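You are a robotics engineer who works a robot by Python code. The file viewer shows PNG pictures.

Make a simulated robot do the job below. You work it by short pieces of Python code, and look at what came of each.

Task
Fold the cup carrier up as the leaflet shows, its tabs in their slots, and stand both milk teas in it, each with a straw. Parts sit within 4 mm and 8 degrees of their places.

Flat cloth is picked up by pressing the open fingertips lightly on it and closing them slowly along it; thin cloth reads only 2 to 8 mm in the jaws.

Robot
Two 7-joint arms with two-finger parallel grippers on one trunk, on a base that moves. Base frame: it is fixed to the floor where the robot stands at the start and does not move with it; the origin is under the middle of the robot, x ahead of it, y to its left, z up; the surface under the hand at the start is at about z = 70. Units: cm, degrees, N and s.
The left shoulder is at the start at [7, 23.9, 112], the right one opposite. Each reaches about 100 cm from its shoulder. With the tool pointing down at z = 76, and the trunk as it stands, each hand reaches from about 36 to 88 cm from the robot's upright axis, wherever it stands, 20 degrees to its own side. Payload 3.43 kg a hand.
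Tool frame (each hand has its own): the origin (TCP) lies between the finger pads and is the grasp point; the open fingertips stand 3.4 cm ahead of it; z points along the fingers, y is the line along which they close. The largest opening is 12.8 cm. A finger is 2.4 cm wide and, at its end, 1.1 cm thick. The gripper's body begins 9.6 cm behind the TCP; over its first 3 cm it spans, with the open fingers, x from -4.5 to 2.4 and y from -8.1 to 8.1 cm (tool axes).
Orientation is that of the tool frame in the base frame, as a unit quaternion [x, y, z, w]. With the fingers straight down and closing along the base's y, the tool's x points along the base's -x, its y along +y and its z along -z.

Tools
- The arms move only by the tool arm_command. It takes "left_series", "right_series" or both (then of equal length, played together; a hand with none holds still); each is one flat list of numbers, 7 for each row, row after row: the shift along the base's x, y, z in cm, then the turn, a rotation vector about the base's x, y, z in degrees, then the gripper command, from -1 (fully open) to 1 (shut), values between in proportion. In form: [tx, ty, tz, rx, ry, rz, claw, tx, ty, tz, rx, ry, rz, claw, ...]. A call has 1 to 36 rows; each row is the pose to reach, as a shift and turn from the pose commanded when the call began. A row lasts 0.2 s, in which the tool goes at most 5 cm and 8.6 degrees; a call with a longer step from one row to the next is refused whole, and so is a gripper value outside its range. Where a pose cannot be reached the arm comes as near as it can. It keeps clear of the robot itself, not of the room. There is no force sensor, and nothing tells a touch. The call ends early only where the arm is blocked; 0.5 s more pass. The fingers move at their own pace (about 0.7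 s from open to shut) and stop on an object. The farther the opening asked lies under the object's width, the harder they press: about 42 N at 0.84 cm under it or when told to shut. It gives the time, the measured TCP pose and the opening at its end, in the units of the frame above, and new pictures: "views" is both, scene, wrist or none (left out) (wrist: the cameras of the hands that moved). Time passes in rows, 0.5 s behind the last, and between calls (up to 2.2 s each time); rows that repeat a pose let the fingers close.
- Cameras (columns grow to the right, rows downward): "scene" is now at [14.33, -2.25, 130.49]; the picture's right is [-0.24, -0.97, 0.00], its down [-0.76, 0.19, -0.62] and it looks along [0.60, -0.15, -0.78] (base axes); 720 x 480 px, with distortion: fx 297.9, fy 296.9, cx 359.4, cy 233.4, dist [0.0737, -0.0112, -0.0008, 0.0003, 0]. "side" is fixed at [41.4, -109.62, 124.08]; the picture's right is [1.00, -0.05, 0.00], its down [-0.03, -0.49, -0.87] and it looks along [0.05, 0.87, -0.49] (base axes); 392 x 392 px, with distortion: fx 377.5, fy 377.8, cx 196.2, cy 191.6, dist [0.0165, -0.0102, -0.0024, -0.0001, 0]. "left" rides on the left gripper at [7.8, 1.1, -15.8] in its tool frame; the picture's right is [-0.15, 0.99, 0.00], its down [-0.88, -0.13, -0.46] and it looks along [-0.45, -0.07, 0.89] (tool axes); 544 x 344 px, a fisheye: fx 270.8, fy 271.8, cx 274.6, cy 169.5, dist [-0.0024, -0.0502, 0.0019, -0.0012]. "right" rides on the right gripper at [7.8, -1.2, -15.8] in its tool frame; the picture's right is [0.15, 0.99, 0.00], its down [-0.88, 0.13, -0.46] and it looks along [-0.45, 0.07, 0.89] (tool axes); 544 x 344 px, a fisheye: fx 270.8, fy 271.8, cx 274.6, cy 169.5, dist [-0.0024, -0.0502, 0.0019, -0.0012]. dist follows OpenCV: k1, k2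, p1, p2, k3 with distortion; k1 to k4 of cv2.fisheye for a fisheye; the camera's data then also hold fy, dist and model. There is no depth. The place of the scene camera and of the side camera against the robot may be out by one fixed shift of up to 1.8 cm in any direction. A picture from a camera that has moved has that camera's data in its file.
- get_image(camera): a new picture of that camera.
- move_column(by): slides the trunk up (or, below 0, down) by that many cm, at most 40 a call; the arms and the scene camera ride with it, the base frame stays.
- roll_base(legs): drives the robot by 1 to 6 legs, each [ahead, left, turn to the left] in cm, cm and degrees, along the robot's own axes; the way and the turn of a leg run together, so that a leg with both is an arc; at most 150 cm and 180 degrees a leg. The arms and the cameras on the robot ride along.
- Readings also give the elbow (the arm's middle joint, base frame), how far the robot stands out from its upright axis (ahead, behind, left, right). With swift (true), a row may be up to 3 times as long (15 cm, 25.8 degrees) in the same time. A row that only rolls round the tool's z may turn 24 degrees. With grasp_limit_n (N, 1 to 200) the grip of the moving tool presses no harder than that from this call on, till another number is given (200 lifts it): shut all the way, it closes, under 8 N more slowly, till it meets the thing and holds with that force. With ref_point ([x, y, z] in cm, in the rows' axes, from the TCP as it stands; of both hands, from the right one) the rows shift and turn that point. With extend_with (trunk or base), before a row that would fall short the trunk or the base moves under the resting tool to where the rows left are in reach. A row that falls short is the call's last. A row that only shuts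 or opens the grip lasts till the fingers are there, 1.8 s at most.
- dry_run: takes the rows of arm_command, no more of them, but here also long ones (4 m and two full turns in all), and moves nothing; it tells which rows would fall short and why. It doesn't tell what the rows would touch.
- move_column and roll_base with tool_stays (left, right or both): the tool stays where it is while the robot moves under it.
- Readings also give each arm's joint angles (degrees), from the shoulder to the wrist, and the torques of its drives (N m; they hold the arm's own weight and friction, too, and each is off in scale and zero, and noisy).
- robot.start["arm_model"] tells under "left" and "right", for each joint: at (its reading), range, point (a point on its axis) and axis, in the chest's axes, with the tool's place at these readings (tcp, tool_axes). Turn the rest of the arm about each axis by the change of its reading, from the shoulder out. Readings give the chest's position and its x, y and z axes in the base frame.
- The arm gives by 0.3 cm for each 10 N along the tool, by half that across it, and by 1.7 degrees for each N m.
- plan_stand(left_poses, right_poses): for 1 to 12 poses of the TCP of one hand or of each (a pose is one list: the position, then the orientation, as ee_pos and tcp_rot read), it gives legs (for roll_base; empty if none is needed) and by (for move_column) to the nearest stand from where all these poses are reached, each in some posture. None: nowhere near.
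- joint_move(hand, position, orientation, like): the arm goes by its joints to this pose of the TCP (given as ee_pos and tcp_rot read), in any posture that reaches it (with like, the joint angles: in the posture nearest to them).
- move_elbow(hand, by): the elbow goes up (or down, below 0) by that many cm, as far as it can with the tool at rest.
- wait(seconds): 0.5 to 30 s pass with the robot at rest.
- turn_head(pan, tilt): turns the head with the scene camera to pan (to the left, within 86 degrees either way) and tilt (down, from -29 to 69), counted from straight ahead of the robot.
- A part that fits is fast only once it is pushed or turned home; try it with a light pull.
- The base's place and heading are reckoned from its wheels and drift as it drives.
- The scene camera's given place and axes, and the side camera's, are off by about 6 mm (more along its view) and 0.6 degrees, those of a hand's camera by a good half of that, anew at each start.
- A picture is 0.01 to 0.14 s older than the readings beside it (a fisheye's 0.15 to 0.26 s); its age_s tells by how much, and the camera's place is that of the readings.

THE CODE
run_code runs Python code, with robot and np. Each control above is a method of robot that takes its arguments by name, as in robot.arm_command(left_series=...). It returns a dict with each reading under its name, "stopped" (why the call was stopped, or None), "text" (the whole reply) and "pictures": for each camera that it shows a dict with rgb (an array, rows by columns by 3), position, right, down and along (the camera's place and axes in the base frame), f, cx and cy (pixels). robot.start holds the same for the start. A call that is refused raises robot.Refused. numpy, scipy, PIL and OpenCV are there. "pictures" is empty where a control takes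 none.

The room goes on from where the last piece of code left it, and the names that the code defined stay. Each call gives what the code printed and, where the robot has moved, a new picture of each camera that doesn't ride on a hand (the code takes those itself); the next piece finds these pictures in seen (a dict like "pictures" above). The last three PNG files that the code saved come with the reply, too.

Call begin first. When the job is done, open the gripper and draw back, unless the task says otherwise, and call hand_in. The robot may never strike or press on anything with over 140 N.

Request:
begin()

```text
The code runs in /workdir/runs/start0.
clock: 0.0
left_ee_pos: [62.01, 12.66, 98.43]
left_tcp_rot: [0.0, 1.0, 0.001, -0.001]
left_finger_gap: 12.78
left_joint angles: [85.1, 26.5, -66.2, 95.6, 87.3, -111.9, 67.6]
left_joint torques: [27.3, -0.23, 7.45, 1.83, -0.66, 0.03, 0.33]
left_elbow: [46.73, 40.24, 109.8]
right_ee_pos: [41.64, -31.54, 104.63]
right_tcp_rot: [0.0, 1.0, 0.001, -0.001]
right_finger_gap: 12.8
right_joint angles: [88.0, 59.7, -55.2, 130.8, -67.9, 115.1, -104.3]
right_joint torques: [12.05, 0.63, 8.74, -0.98, 0.17, 0.17, -0.17]
right_elbow: [31.16, -59.59, 113.12]
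trunk travel left (down, up): [-60.0, 34.0]
robot x, y, heading: [-0.21, -0.04, -0.2]
stands out: [67.3, 29.9, 48.5, 67.7]
chest position: [0.46, -0.01, 111.94]
chest axes: [[1.0, 0.0, -0.004], [0.0, 1.0, 0.0009], [0.004, -0.0009, 1.0]]
head pan, tilt: [-13.7, 51.4]
at 0 s; pictures: scene, side
```

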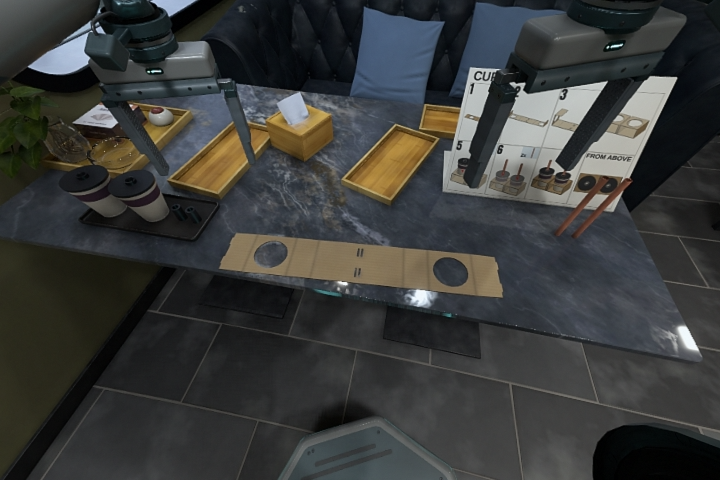

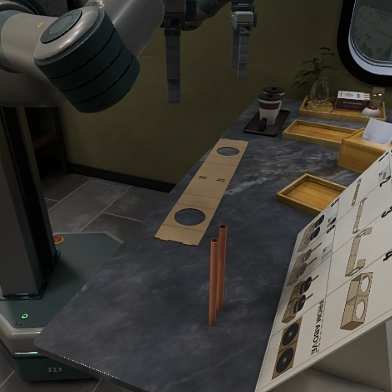

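```python
from PIL import Image
import cv2, json
print(robot.start.keys())
print(robot.start['arm_model'])
def save(p,name,scale=1):
    im=Image.fromarray(p['rgb'])
    if scale!=1: im=im.resize((int(im.width*scale),int(im.height*scale)),Image.LANCZOS)
    im.save(name)
for c in ['left','right','scene']:
    r=robot.get_image(camera=c)
    p=r['pictures'][c]
    print(c,{k:v for k,v in p.items() if k!='rgb'})
    save(p,c+'.png',2)
```

```text
dict_keys(['stopped', 'text', 'clock', 'left_ee_pos', 'left_tcp_rot', 'left_finger_gap', 'left_joint angles', 'left_joint torques', 'left_elbow', 'right_ee_pos', 'right_tcp_rot', 'right_finger_gap', 'right_joint angles', 'right_joint torques', 'right_elbow', 'trunk travel left (down, up)', 'robot x, y, heading', 'stands out', 'chest position', 'chest axes', 'head pan, tilt', 'pictures', 'arm_model'])
{'left': {'at': [85.12, 26.53, -66.17, 95.56, 87.33, -111.88, 67.6], 'range': [[-66.0, 170.0], [-23.0, 147.0], [-147.0, 147.0], [2.0, 144.0], [-164.0, 164.0], [-115.0, 115.0], [-172.0, 172.0]], 'point': [[6.55, 16.43, 0.05], [6.55, 24.04, 0.04], [18.01, 29.78, -0.9], [46.19, 40.51, -1.87], [53.01, 32.46, 2.05], [61.06, 12.84, 10.65], [61.1, 12.83, 5.15]], 'axis': [[0.0, -1.0, 0.0009], [0.0811, 0.0009, 0.9967], [-0.8917, -0.4467, 0.073], [0.1057, -0.3623, -0.926], [-0.3516, 0.8575, -0.3756], [-0.9242, -0.3818, -0.0064], [-0.0072, 0.0005, 1.0]], 'slides': [False, False, False, False, False, False, False], 'tcp': [61.23, 12.82, -12.95], 'tool_axes': [[-1.0, -0.0009, -0.0072], [-0.0008, 1.0, -0.0005], [0.0072, -0.0005, -1.0]]}, 'right': {'at': [88.03, 59.75, -55.22, 130.77, -67.92, 115.1, -104.35], 'range': [[-66.0, 170.0], [-23.0, 147.0], [-147.0, 147.0], [2.0, 144.0], [-164.0, 164.0], [-115.0, 115.0], [-172.0, 172.0]], 'point': [[6.55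, -16.23, 0.08], [6.55, -23.85, 0.08], [13.02, -34.95, -0.1], [30.49, -59.5, 1.25], [35.67, -51.3, 6.96], [40.74, -31.21, 16.68], [40.78, -31.21, 11.18]], 'axis': [[0.0, -1.0, 0.0009], [-0.0304, -0.0009, -0.9995], [0.5036, -0.8638, -0.0146], [-0.4676, -0.2867, 0.8362], [0.2214, 0.8778, 0.4247], [-0.9688, 0.2478, -0.0072], [0.0071, -0.0012, -1.0]], 'slides': [False, False, False, False, False, False, False], 'tcp': [40.91, -31.23, -6.92], 'tool_axes': [[-1.0, -0.0001, -0.0071], [-0.0001, 1.0, -0.0012], [0.0071, -0.0012, -1.0]]}}
left {'position': array([ 54.16,  13.99, 114.3 ]), 'right': array([ 1.454e-01,  9.893e-01, -4.000e-04]), 'down': array([ 0.8812, -0.1293,  0.4546]), 'along': array([ 0.4497, -0.0664, -0.8907]), 'f': 270.8, 'cx': 274.6, 'cy': 169.5, 'fy': 271.8, 'dist': array([-0.0024, -0.0502,  0.0019, -0.0012]), 'model': 'fisheye', 'age_s': 0.243}
right {'position': array([ 34.02, -32.59, 120.44]), 'right': array([-0.1475,  0.989 ,  0.0013]), 'down': array([0.8807, 0.1307, 0.4554]), 'along': array([ 0.4502,  0.0683, -0.8902]), 'f': 270.8, 'cx': 274.6, 'cy': 169.5, 'fy': 271.8, 'dist': array([-0.0024, -0.0502,  0.0019, -0.0012]), 'model': 'fisheye', 'age_s': 0.183}
scene {'position': array([ 14.33,  -2.25, 130.49]), 'right': array([-2.361e-01, -9.717e-01,  1.000e-04]), 'down': array([-0.762 ,  0.1851, -0.6206]), 'along': array([ 0.603 , -0.1466, -0.7841]), 'f': 297.9, 'cx': 359.4, 'cy': 233.4, 'fy': 296.9, 'dist': array([ 0.0737, -0.0112, -0.0008,  0.0003,  0.    ]), 'model': 'radial', 'age_s': 0.05}
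at 0 s; pictures: left.png, right.png, scene.png
```

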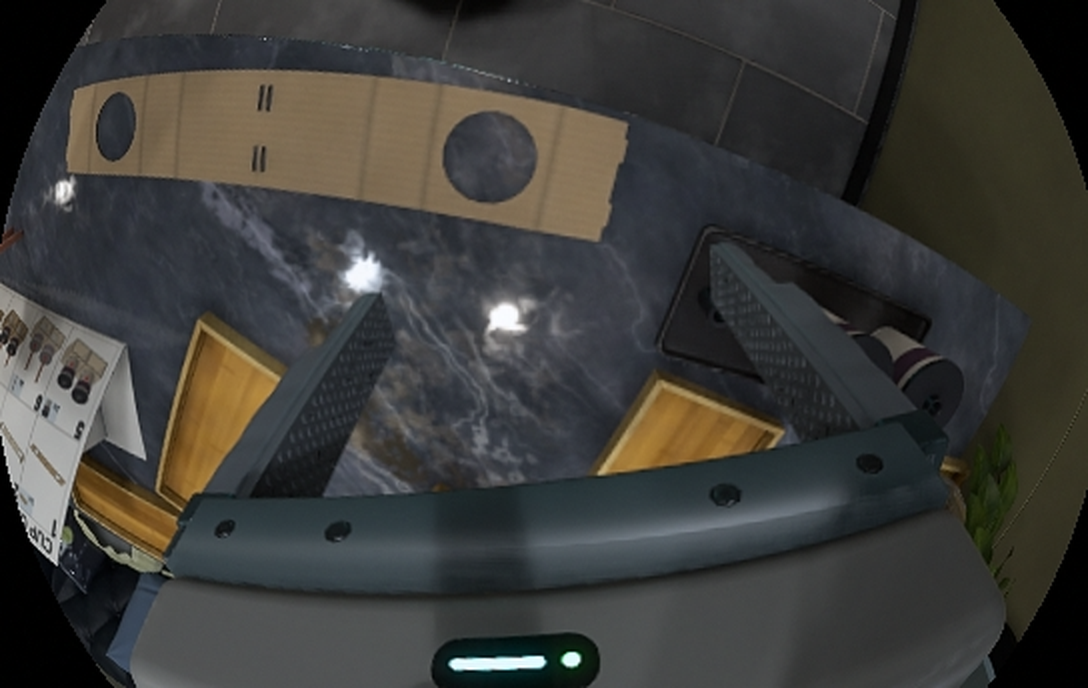

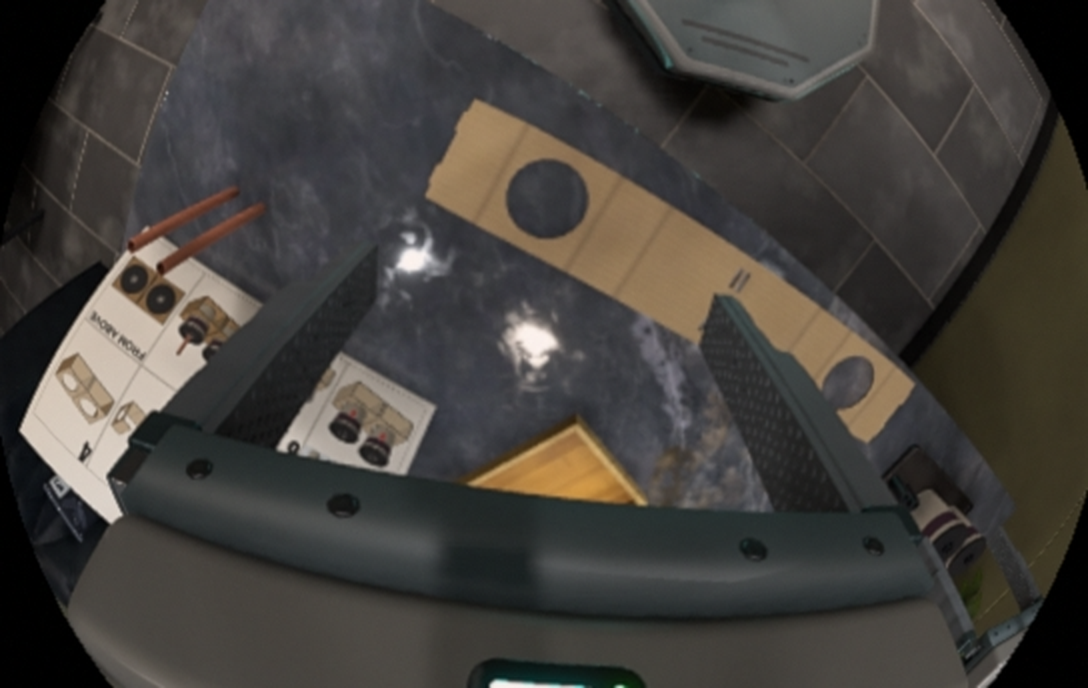

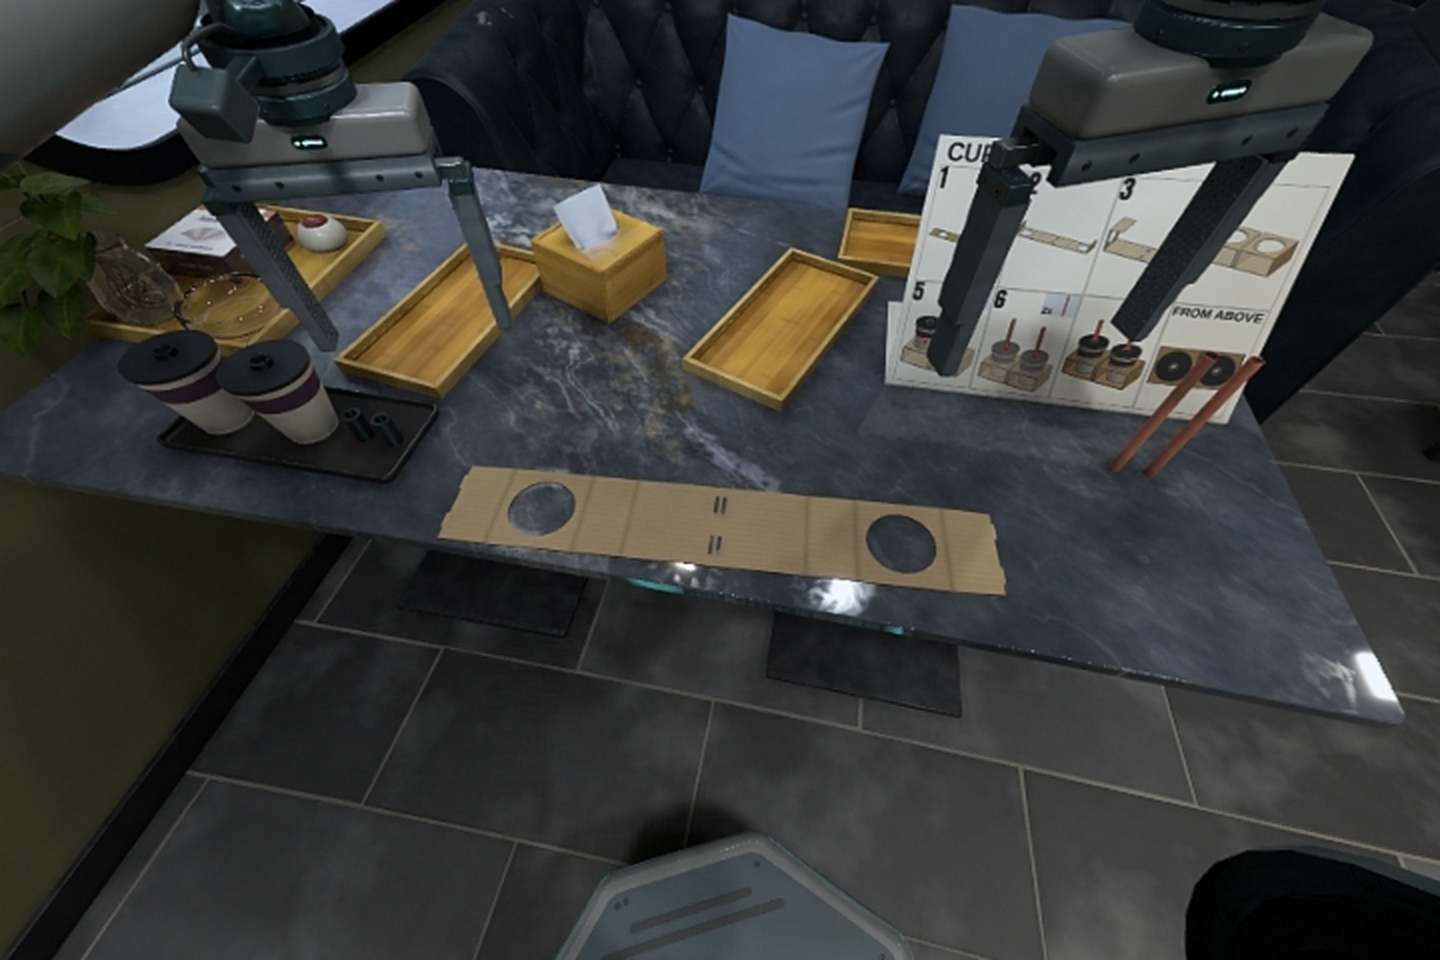

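```python
from scipy.spatial.transform import Rotation as Rot
np.set_printoptions(precision=2,suppress=True,linewidth=150)
def Kof(p): return np.array([[p['f'],0,p['cx']],[0,p.get('fy',p['f']),p['cy']],[0,0,1.]])
def Rof(p):
    M=np.array([p['right'],p['down'],p['along']]).T
    U,_,Vt=np.linalg.svd(M); return U@Vt
def ray(p,u,v):
    pts=np.array([[[u,v]]],float)
    if p.get('model')=='fisheye':
        n=cv2.fisheye.undistortPoints(pts,Kof(p),np.array(p['dist'],float))[0,0]
    else:
        n=cv2.undistortPoints(pts,Kof(p),np.array(p['dist'],float))[0,0]
    d=Rof(p)@np.array([n[0],n[1],1.]); return np.array(p['position'],float),d/np.linalg.norm(d)
def bp(p,u,v,z=70):
    o,d=ray(p,u,v); return o+d*(z-o[2])/d[2]
def proj(p,X):
    X=np.atleast_2d(np.array(X,float)); c=(X-p['position'])@Rof(p)
    if p.get('model')=='fisheye':
        r=np.hypot(c[:,0],c[:,1]); th=np.arctan2(r,c[:,2]); k=p['dist']
        td=th*(1+k[0]*th**2+k[1]*th**4+k[2]*th**6+k[3]*th**8)
        s=td/np.maximum(r,1e-9)
        return np.stack([p['f']*c[:,0]*s+p['cx'],p['fy']*c[:,1]*s+p['cy']],1)
    uv,_=cv2.projectPoints(c.reshape(-1,1,3),np.zeros(3),np.zeros(3),Kof(p),np.array(p['dist'],float))
    return uv.reshape(-1,2)
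def tri(obs):
    A=np.zeros((3,3));b=np.zeros(3);rs=[]
    for p,u,v in obs:
        o,d=ray(p,u,v);M=np.eye(3)-np.outer(d,d);A+=M;b+=M@o;rs.append((o,M))
    X=np.linalg.solve(A,b)
    return X,[round(float(np.linalg.norm(M@(X-o))),2) for o,M in rs]
S0=robot.start['pictures']['scene']; D0=robot.start['pictures']['side']
L0=robot.get_image(camera='left')['pictures']['left']; R0=robot.get_image(camera='right')['pictures']['right']
print(D0.keys())
for n,(u,v) in dict(LF=(472,466),LN=(440,537),RF=(991,514),RN=(1004,594),holeL=(541,508),holeR=(901,543),slotF=(720,505),slotN=(715,545),straw1=(1117,470),straw2=(1151,474),leafL=(886,383),leafR=(1228,423),cup1=(228,422),cup2=(315,432),h1=(364,435),h2=(395,441),edge1=(0,475),edge2=(1400,720)).items():
    print(n,bp(S0,u/2,v/2))
print(tri([(S0,541/2,508/2),(L0,490/2,157/2),(R0,848/2,382/2)]))
print(tri([(S0,901/2,543/2),(L0,116/2,126/2),(R0,547/2,198/2)]))
```

```text
dict_keys(['position', 'right', 'down', 'along', 'f', 'cx', 'cy', 'fy', 'dist', 'model', 'age_s', 'rgb'])
LF [68.43 17.13 70.  ]
LN [58.33 20.54 70.  ]
RF [ 46.07 -43.61  70.  ]
RN [ 36.27 -39.56  70.  ]
holeL [59.71  9.04 70.  ]
holeR [ 44.76 -31.53  70.  ]
slotF [ 54.96 -12.28  70.  ]
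slotN [ 49.56 -10.36  70.  ]
straw1 [ 48.55 -61.88  70.  ]
straw2 [ 47.05 -65.37  70.  ]
leafL [ 70.2 -40.7  70. ]
leafR [ 52.18 -80.17  70.  ]
cup1 [83.41 47.54 70.  ]
cup2 [79.06 36.72 70.  ]
h1 [77.09 30.67 70.  ]
h2 [75.08 26.76 70.  ]
edge1 [79.77 70.03 70.  ]
edge2 [ 17.24 -67.12  70.  ]
(array([59.56,  8.58, 70.33]), [0.4, 0.27, 0.32])
(array([ 44.86, -31.29,  69.85]), [0.29, 0.15, 0.18])
at 0 s; pictures: none, as the robot has not moved
```

```python
print('leaf TR',tri([(S0,1354/2,154/2),(R0,20/2,430/2)]))
print('straw top',tri([(S0,1210/2,357/2),(R0,163/2,268/2),(D0,222,227)]))
print('straw top2',tri([(S0,1256/2,360/2),(R0,134/2,245/2),(D0,214,241)]))
print('straw bot',tri([(S0,1117/2,470/2),(R0,262/2,209/2)]))
print('straw bot2',tri([(S0,1151/2,474/2),(R0,236/2,191/2),(D0,211,324)]))
ST={}
CMD={}
GRIP={'left':-1.,'right':-1.}
def upd(r):
    ST.update({k:v for k,v in r.items() if k not in('pictures',)})
    return r
def sync(h=None):
    for k in ([h] if h else ['left','right']):
        CMD[k]=(np.array(ST[k+'_ee_pos'],float),Rot.from_quat(ST[k+'_tcp_rot']))
upd(robot.start);sync()
def g_of(w): return float(np.clip(1-2*w/12.8,-1,1))
def show(h=None):
    for k in ([h] if h else ['left','right']):
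        p=np.array(ST[k+'_ee_pos']);R=Rot.from_quat(ST[k+'_tcp_rot'])
        print(k,'pos',p,'err',p-CMD[k][0],'rerr',np.degrees((R*CMD[k][1].inv()).as_rotvec()),'gap',ST[k+'_finger_gap'],'q',ST[k+'_joint angles'],'elb',ST[k+'_elbow'])
def interp(h,wps,step=3.,rstep=6.):
    # wps: list of (pos,Rot,grip[,n])
    p0,R0_=CMD[h];g0=GRIP[h];out=[]
    for w in wps:
        p=p0 if w[0] is None else np.array(w[0],float);R=R0_ if w[1] is None else w[1];g=g0 if (len(w)<3 or w[2] is None) else w[2]
        rv=(R*R0_.inv()).as_rotvec()
        n=max(1,int(np.ceil(np.linalg.norm(p-p0)/step-1e-6)),int(np.ceil(np.degrees(np.linalg.norm(rv))/rstep-1e-6)))
        if len(w)>3: n=max(n,w[3])
        for i in range(1,n+1):
            t=i/n;out.append((p0+(p-p0)*t,Rot.from_rotvec(rv*t)*R0_,g))
        p0,R0_,g0=p,R,g
    return out
def rows(h,poses):
    p0,R0_=CMD[h];o=[]
    for p,R,g in poses: o+=list(p-p0)+list(np.degrees((R*R0_.inv()).as_rotvec()))+[g]
    return [float(x) for x in o]
def play(left=None,right=None,dry=False,**kw):
    P={k:v for k,v in (('left',left),('right',right)) if v}
    n=max(len(v) for v in P.values())
    for k in P: P[k]=P[k]+[P[k][-1]]*(n-len(P[k]))
    if dry:
        idx=np.unique(np.linspace(0,n-1,min(n,36)).round().astype(int))
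        r=robot.dry_run(**{k+'_series':rows(k,[v[i] for i in idx]) for k,v in P.items()});print(r['text']);return r
    for i in range(0,n,36):
        r=robot.arm_command(**{k+'_series':rows(k,v[i:i+36]) for k,v in P.items()},**kw);upd(r)
        for k,v in P.items():
            l=v[i:i+36][-1];CMD[k]=(l[0],l[1]);GRIP[k]=l[2]
        if r['stopped'] or 'short' in r['text']:
            print('STOP',r['stopped'],r['text']);
            for k in P: sync(k)
            return False
    return True
def mv(h,*wps,step=3.,rstep=6.,dry=False,**kw):
    return play(**{h:interp(h,wps,step,rstep)},dry=dry,**kw)
def pic(c,name=None,scale=2,flip=False):
    p=robot.get_image(camera=c)['pictures'][c]
    if name:
        im=Image.fromarray(p['rgb'])
        if flip: im=im.rotate(180)
        im.resize((int(im.width*scale),int(im.height*scale)),Image.LANCZOS).save(name)
    return p
DOWN=Rot.from_quat([0,1,0,0])
def Rz(a): return Rot.from_euler('z',a,degrees=True)
def Ry(a): return Rot.from_euler('y',a,degrees=True)
def Rx(a): return Rot.from_euler('x',a,degrees=True)
Rv=Rz(-24)*Ry(-50)*DOWN
print(Rv.as_matrix())
mv('right',([52,-52,108],Rv),dry=True)
```

```text
leaf TR (array([ 55.06, -68.02, 104.13]), [0.1, 0.1])
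straw top (array([ 48.17, -59.87,  89.21]), [0.26, 0.21, 0.12])
straw top2 (array([ 46.59, -63.33,  89.14]), [0.37, 0.35, 0.08])
straw bot (array([ 48.04, -60.06,  71.57]), [0.46, 0.46])
straw bot2 (array([ 46.52, -63.61,  71.3 ]), [0.38, 0.39, 0.03])
[[-0.59  0.41  0.7 ]
 [ 0.26  0.91 -0.31]
 [-0.77  0.   -0.64]]
every row is in reach
at 0 s; pictures: scene, side
```

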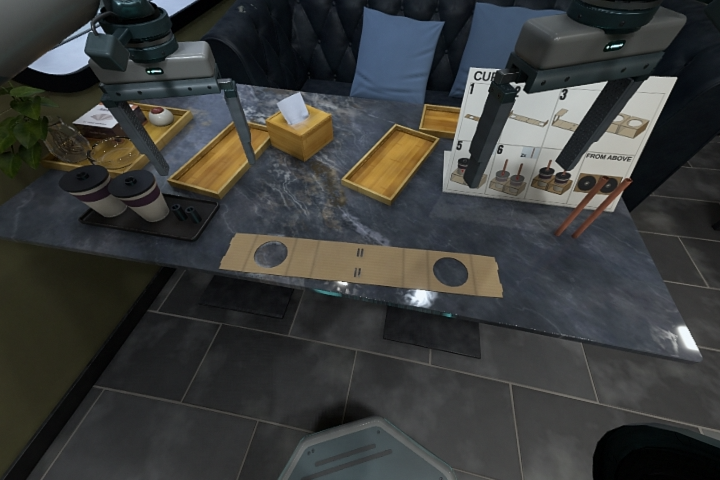

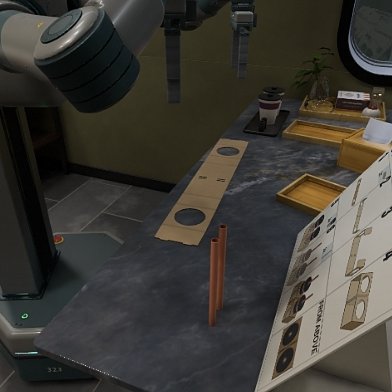

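```python
mv('right',([50,-50,104],Rv));show('right')
R1=pic('right','right.png',3,flip=True)
```

```text
right pos [ 50.03 -49.77 104.1 ] err [0.03 0.23 0.1 ] rerr [-0.32 -0.13  0.05] gap 12.8 q [84.2, 89.1, -67.7, 141.4, -126.0, 87.2, -106.1] elb [10.86, -66.81, 112.9]
at 3 s; pictures: scene, side, right.png
```

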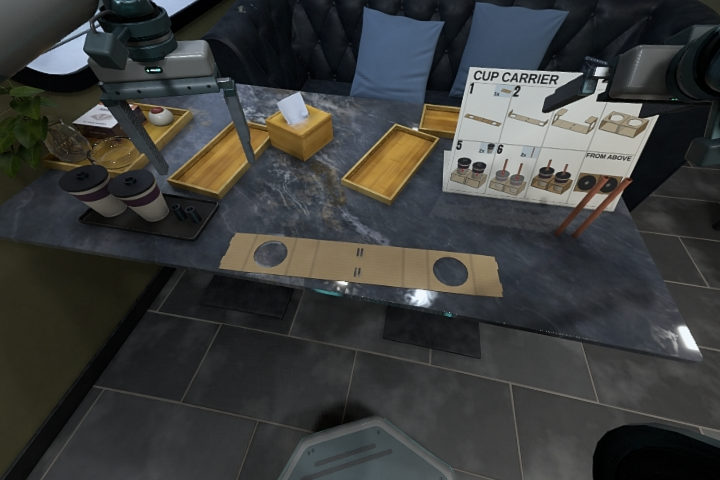

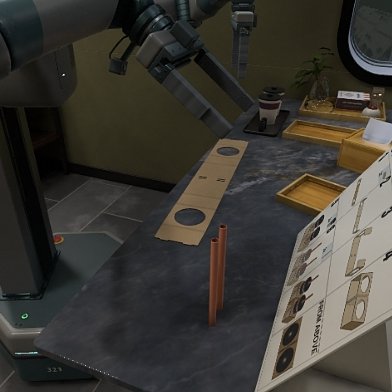

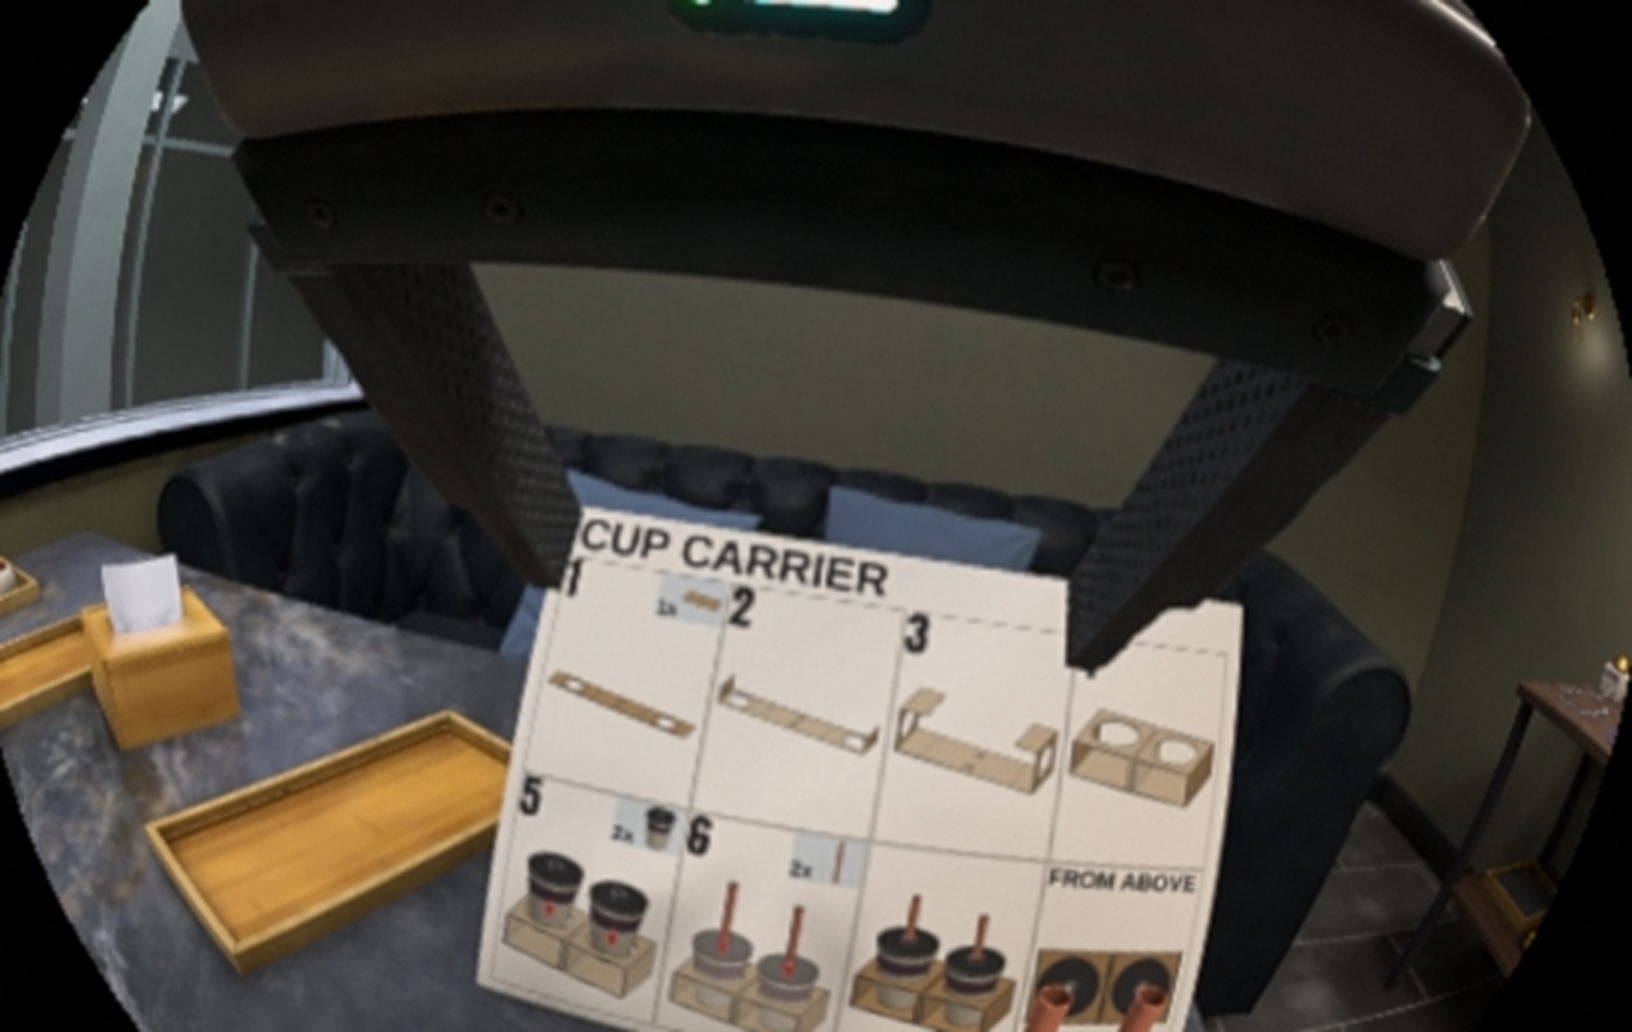

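```python
S1=seen['scene']
def unflip(u,v,s): return (543-(u/s-0.5+0.5/s),343-(v/s-0.5+0.5/s))
print('TL',tri([(S0,940/2,135/2),(R1,*unflip(580,506,3))]))
print('TR',tri([(S0,1354/2,154/2),(R1,*unflip(1242,603,3)),(R0,10,215)]))
print('BL',tri([(S0,886/2,383/2),(R1,*unflip(478,985,3)),(R0,436/2,405/2)]))
print('BR',tri([(S0,1228/2,423/2),(R0,145/2,230/2)]))
```

```text
TL (array([ 84.41, -47.15,  96.64]), [0.14, 0.14])
TR (array([ 64.89, -84.16,  97.04]), [0.65, 0.26, 0.41])
BL (array([ 68.79, -39.85,  71.4 ]), [0.11, 0.12, 0.17])
BR (array([ 51.26, -77.51,  71.83]), [0.35, 0.35])
at 3 s; pictures: none, as the robot has not moved
```

```python
mv('right',([63,-61.5,99.5],Rv));show('right')
R2=pic('right')
im=Image.fromarray(R2['rgb']).rotate(180).crop((80,130,480,344));im.resize((1600,856),Image.LANCZOS).save('right.png')
```

```text
right pos [ 62.94 -61.14  99.62] err [-0.06  0.36  0.12] rerr [-0.22  0.11 -0.05] gap 12.8 q [76.9, 83.6, -70.6, 111.4, -130.4, 66.3, -121.8] elb [14.9, -66.21, 110.96]
at 5 s; pictures: scene, side, right.png
```

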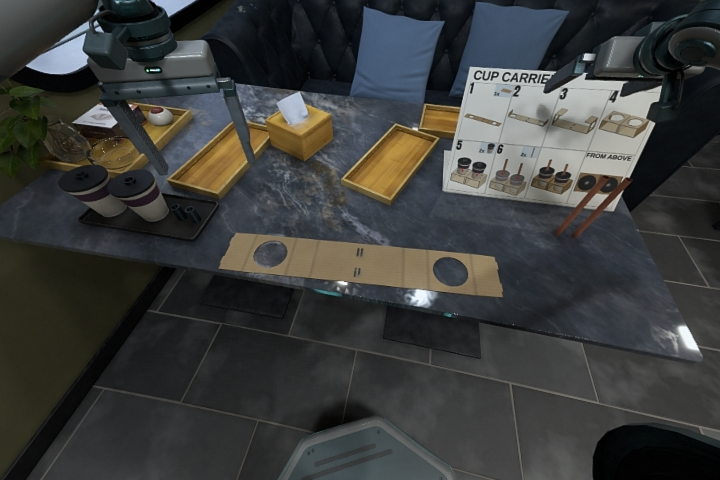

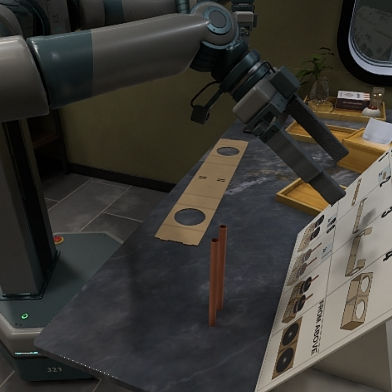

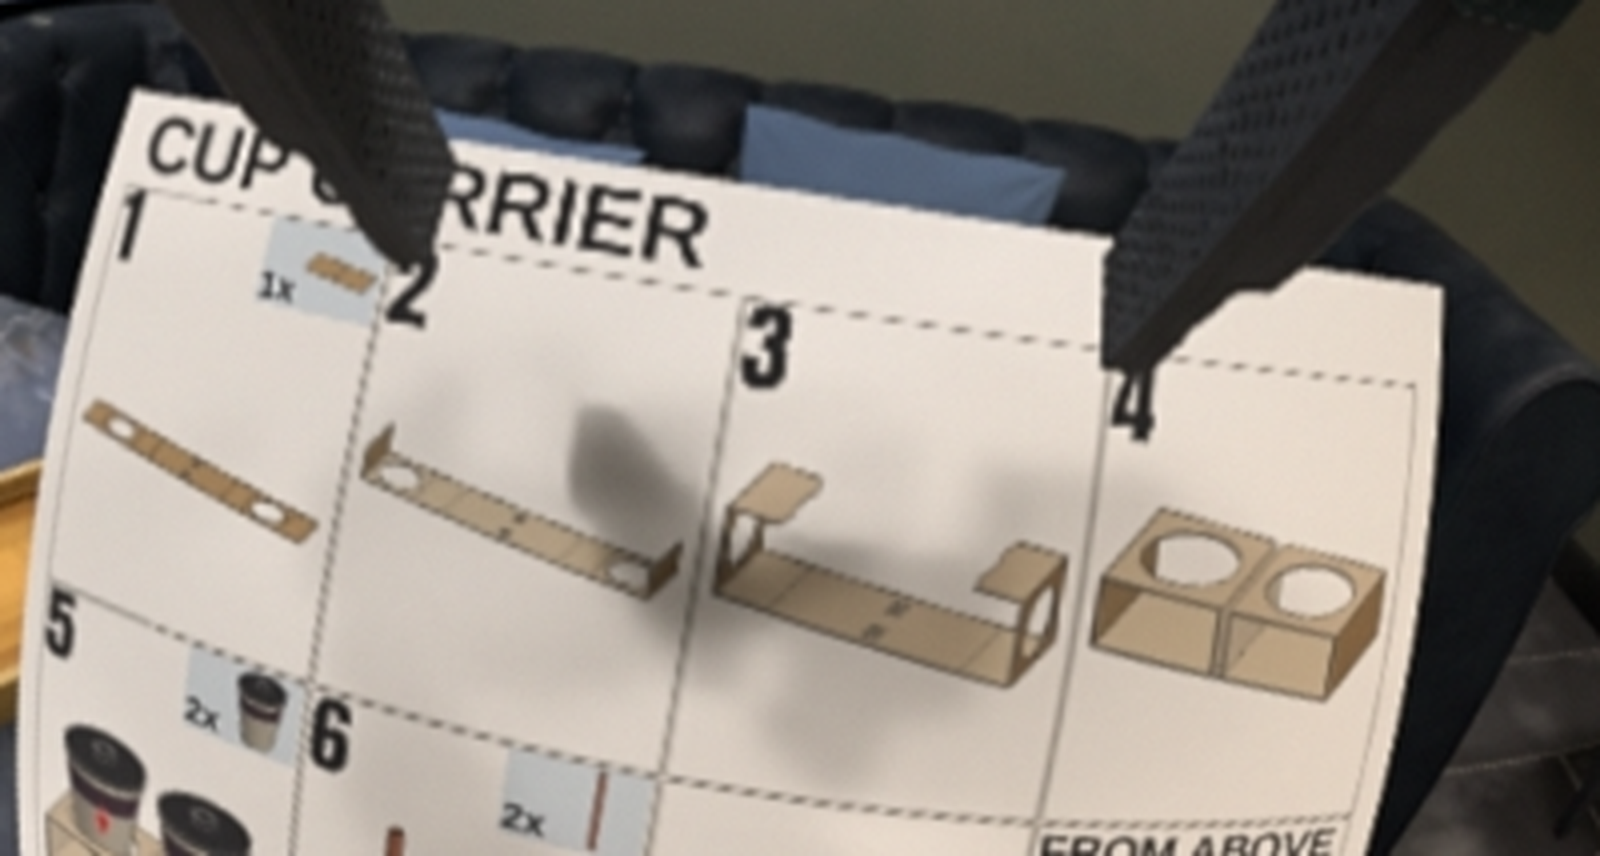

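```python
Rv2=Rz(-24)*Ry(-25)*DOWN
mv('right',([57,-54,101],Rv),([59,-55,95],Rv2));show('right')
R3=pic('right')
im=Image.fromarray(R3['rgb']).rotate(180).crop((80,130,480,344));im.resize((1600,856),Image.LANCZOS).save('right.png')
mv('right',([52,-48,104],Rv2),([45,-33,102],Rz(-20)*DOWN));show('right')
```

```text
right pos [ 59.   -54.79  94.88] err [ 0.    0.21 -0.12] rerr [ 0.08 -0.16  0.03] gap 12.8 q [77.2, 77.2, -68.2, 109.0, -110.2, 84.9, -125.5] elb [19.63, -64.87, 110.7]
right pos [ 44.9  -32.8  102.27] err [-0.1   0.2   0.27] rerr [-0.29 -0.3  -0.04] gap 12.8 q [96.7, 63.2, -72.1, 127.0, -73.3, 106.9, -93.3] elb [28.73, -60.68, 115.37]
at 10 s; pictures: scene, side, right.png
```

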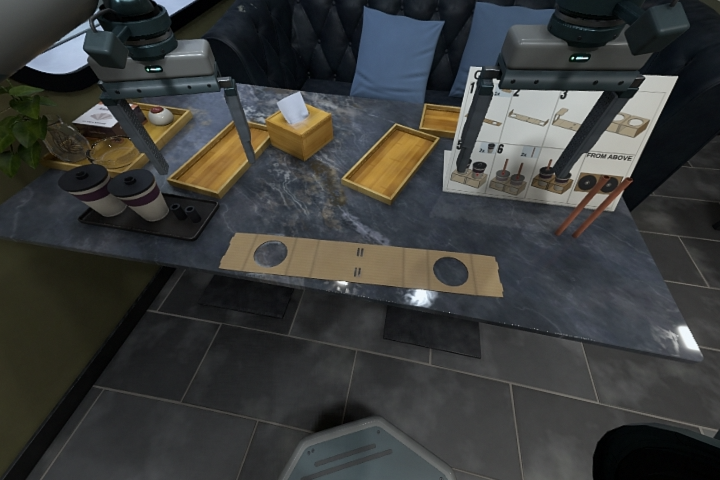

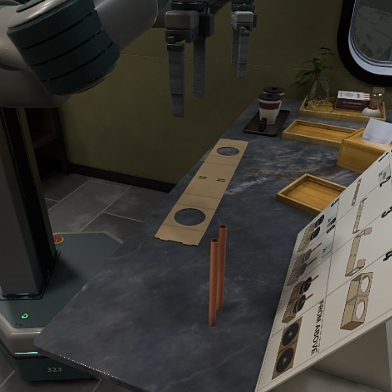

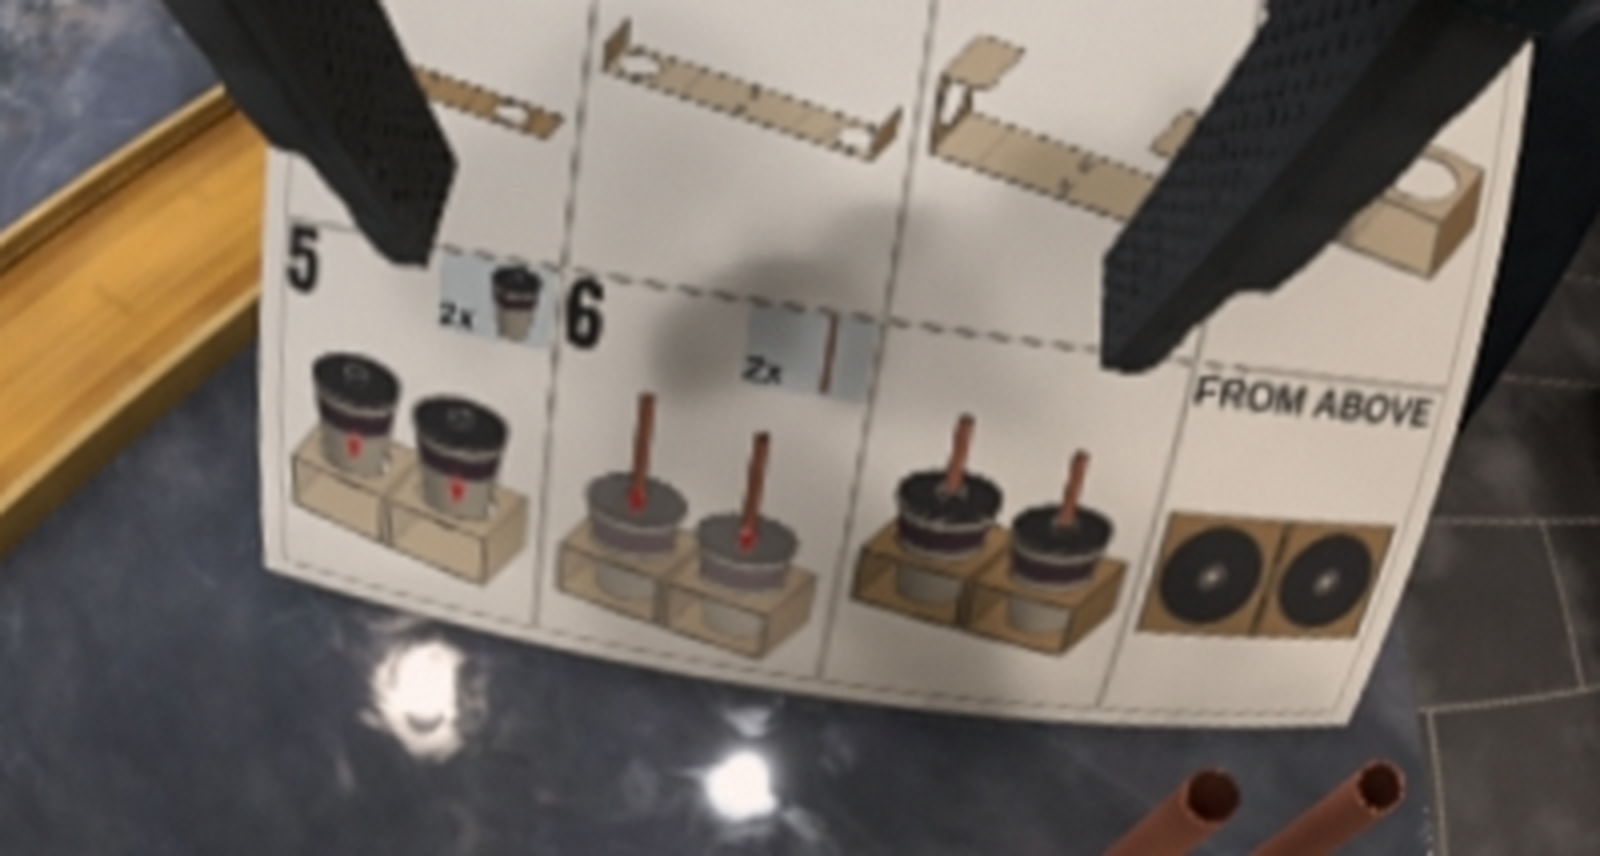

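```python
r=upd(robot.roll_base(legs=[[0,0,-24.3],[-8,11.4,0]]));print(r['text']);sync()
r=upd(robot.turn_head(pan=0,tilt=48))
save(r['pictures']['scene'],'scene.png',2)
```

```text
clock: 13.4
left_ee_pos: [59.13, -0.04, 98.5]
left_tcp_rot: [0.207, 0.978, 0.001, -0.001]
left_finger_gap: 12.78
left_joint angles: [85.3, 26.5, -66.2, 95.4, 87.5, -112.0, 67.6]
left_joint torques: [27.61, -0.98, 7.38, 1.82, -0.61, -0.05, 0.38]
left_elbow: [56.09, 31.81, 109.81]
right_ee_pos: [25.1, -34.87, 102.22]
right_tcp_rot: [0.373, 0.928, -0.001, 0.002]
right_finger_gap: 12.8
right_joint angles: [96.7, 63.0, -72.2, 126.7, -73.3, 107.0, -93.4]
right_joint torques: [11.86, -1.2, 9.99, -0.37, 0.32, 0.18, -0.1]
right_elbow: [-0.52, -53.84, 115.23]
trunk travel left (down, up): [-59.8, 34.2]
robot x, y, heading: [-2.69, 13.52, -24.0]
stands out: [67.3, 29.9, 48.4, 68.5]
chest position: [-2.32, 13.19, 111.71]
chest axes: [[0.9146, -0.4043, -0.0042], [0.4044, 0.9146, 0.0012], [0.0034, -0.0028, 1.0]]
head pan, tilt: [-13.7, 51.4]
at 15 s; pictures: scene, side, scene.png
```

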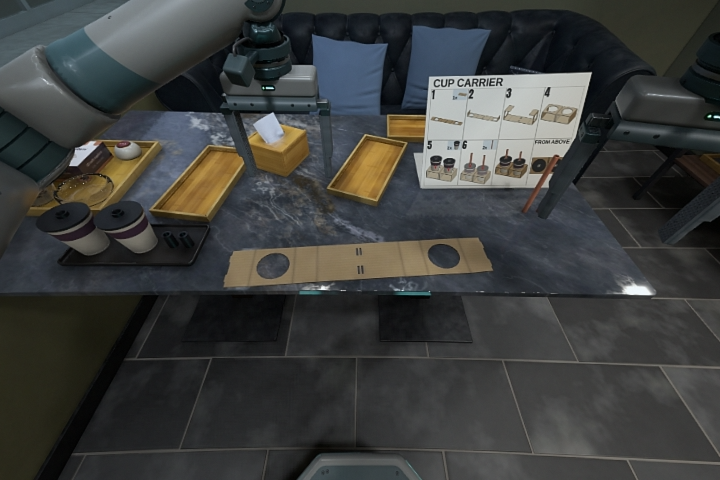

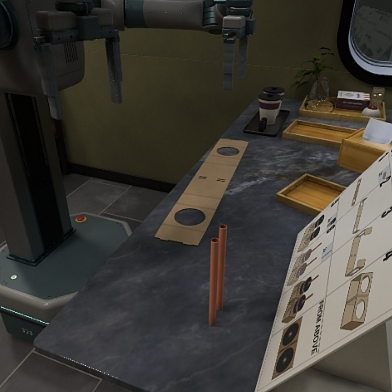

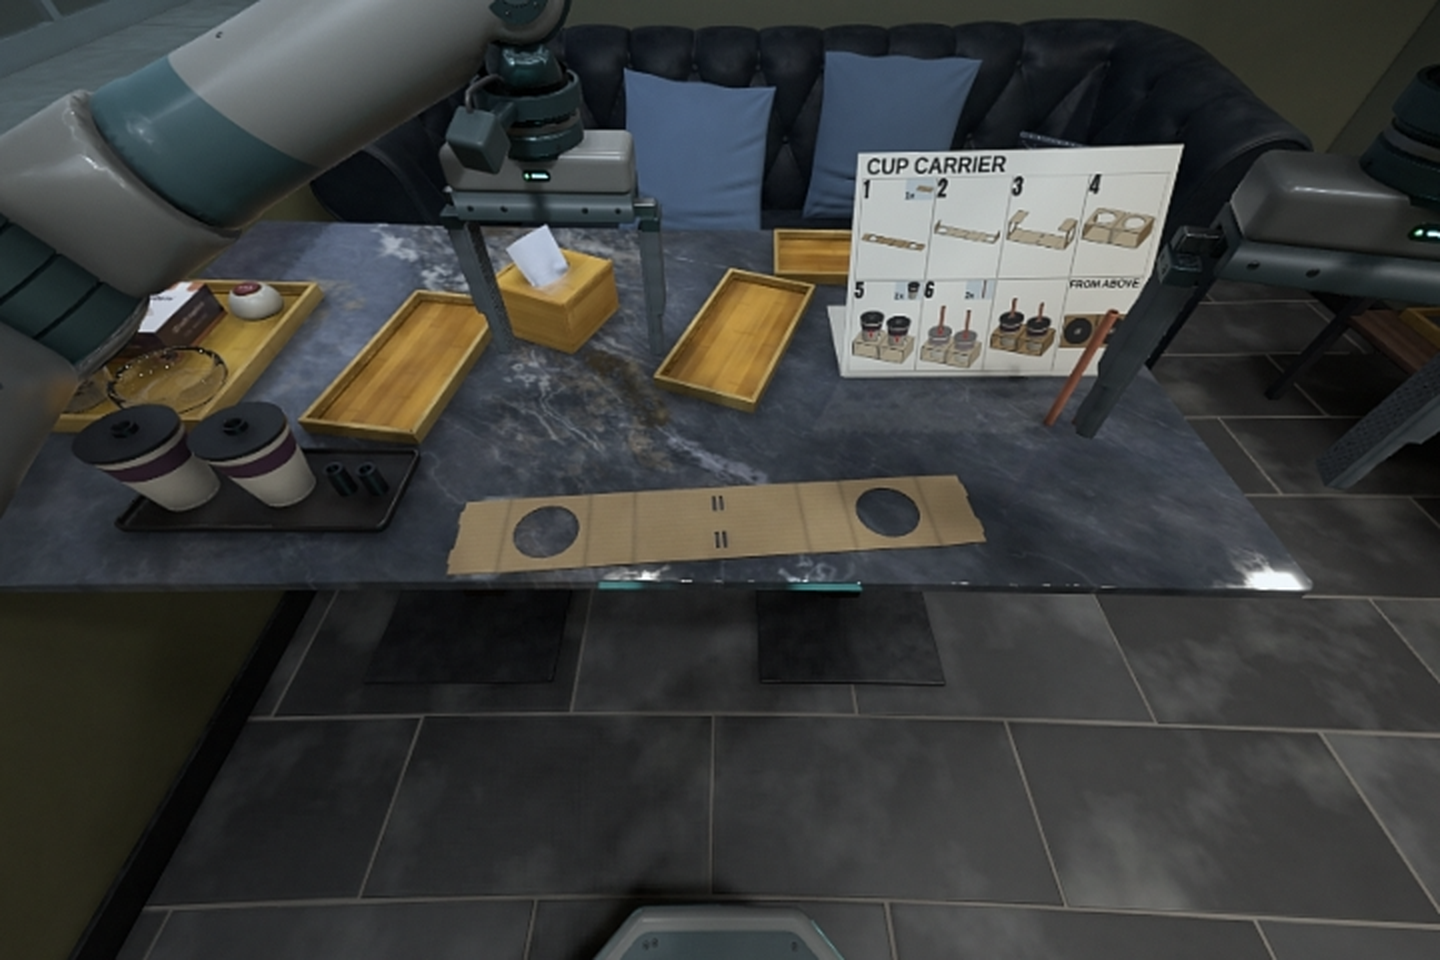

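```python
WO=np.array([-2.69,13.52,0.]);WR=Rz(-24.)
def toW(p): return WR.inv().apply(np.array(p,float)-WO)
def toB(p): return WR.apply(np.array(p,float))+WO
def camW(p):
    q=dict(p);q['position']=toW(p['position'])
    for k in('right','down','along'): q[k]=WR.inv().apply(np.array(p[k],float))
    return q
def meas(k): return toW(ST[k+'_ee_pos']),WR.inv()*Rot.from_quat(ST[k+'_tcp_rot'])
def sync(h=None):
    for k in ([h] if h else ['left','right']): CMD[k]=meas(k)
def show(h=None):
    for k in ([h] if h else ['left','right']):
        p,R=meas(k)
        print(k,'pos',p,'err',p-CMD[k][0],'rerr',np.degrees((R*CMD[k][1].inv()).as_rotvec()),'gap',ST[k+'_finger_gap'],'q',ST[k+'_joint angles'],'elb',toW(ST[k+'_elbow']),'tq',ST[k+'_joint torques'])
def rows(h,poses):
    p0,R0_=CMD[h];o=[]
    for p,R,g in poses: o+=list(WR.apply(p-p0))+list(WR.apply(np.degrees((R*R0_.inv()).as_rotvec())))+[g]
    return [float(x) for x in o]
def pic(c,name=None,scale=2,flip=False):
    p=camW(robot.get_image(camera=c)['pictures'][c])
    if c in('left','right'): p['tcp']=meas(c)
    if name:
        im=Image.fromarray(p['rgb'])
        if flip: im=im.rotate(180)
        im.resize((int(im.width*scale),int(im.height*scale)),Image.LANCZOS).save(name)
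    return p
def ortho(p,x0,x1,y0,y1,z,res=0.05,name=None,grid=None):
    # top view: up = +x, right = -y
    xs=np.arange(x1,x0,-res);ys=np.arange(y1,y0,-res)
    Y,X=np.meshgrid(ys,xs);P=np.stack([X.ravel(),Y.ravel(),np.full(X.size,z)],1)
    uv=proj(p,P).astype(np.float32).reshape(X.shape+(2,))
    im=cv2.remap(p['rgb'],uv[...,0],uv[...,1],cv2.INTER_CUBIC)
    if grid:
        im=im.copy()
        for x in np.arange(np.ceil(x0/grid)*grid,x1,grid):
            v=int(round((x1-x)/res));cv2.line(im,(0,v),(12,v),(255,255,0),1);cv2.putText(im,'%g'%x,(14,v+4),0,0.45,(255,255,0),1)
            for y in np.arange(np.ceil(y0/grid)*grid,y1,grid): cv2.circle(im,(int(round((y1-y)/res)),v),1,(255,0,0),-1)
        for y in np.arange(np.ceil(y0/grid)*grid,y1,grid):
            u=int(round((y1-y)/res));cv2.line(im,(u,0),(u,12),(255,255,0),1);cv2.putText(im,'%g'%y,(u-10,26),0,0.45,(255,255,0),1)
    if name: Image.fromarray(im).save(name)
    return im
sync();show()
S2=pic('scene')
ortho(S2,45,80,-45,45,70,0.06,'o.png',5)
mv('left',([62,22,84],DOWN));show('left')
La=pic('left','left.png',3,True)
```

```text
left pos [61.96 12.77 98.52] err [0. 0. 0.] rerr [0. 0. 0.] gap 12.78 q [85.4, 26.5, -66.2, 95.4, 87.5, -112.0, 67.6] elb [ 46.52  40.48 110.25] tq [27.51, -0.45, 7.47, 1.98, -0.68, -0.04, 0.31]
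right pos [ 45.04 -32.89 102.25] err [0. 0. 0.] rerr [0. 0. 0.] gap 12.8 q [96.7, 63.0, -72.2, 126.7, -73.2, 107.0, -93.4] elb [ 29.38 -60.65 115.23] tq [12.41, -0.93, 10.21, -0.68, 0.2, 0.13, -0.14]
left pos [61.83 21.91 84.09] err [-0.17 -0.09  0.09] rerr [0.09 0.14 0.1 ] gap 12.78 q [80.3, 40.0, -81.5, 99.8, 82.9, -93.5, 59.1] elb [ 41.32  49.21 106.25] tq [26.15, 1.25, 8.13, 2.63, -0.61, -0.04, 0.3]
at 17 s; pictures: scene, side, o.png, left.png
```

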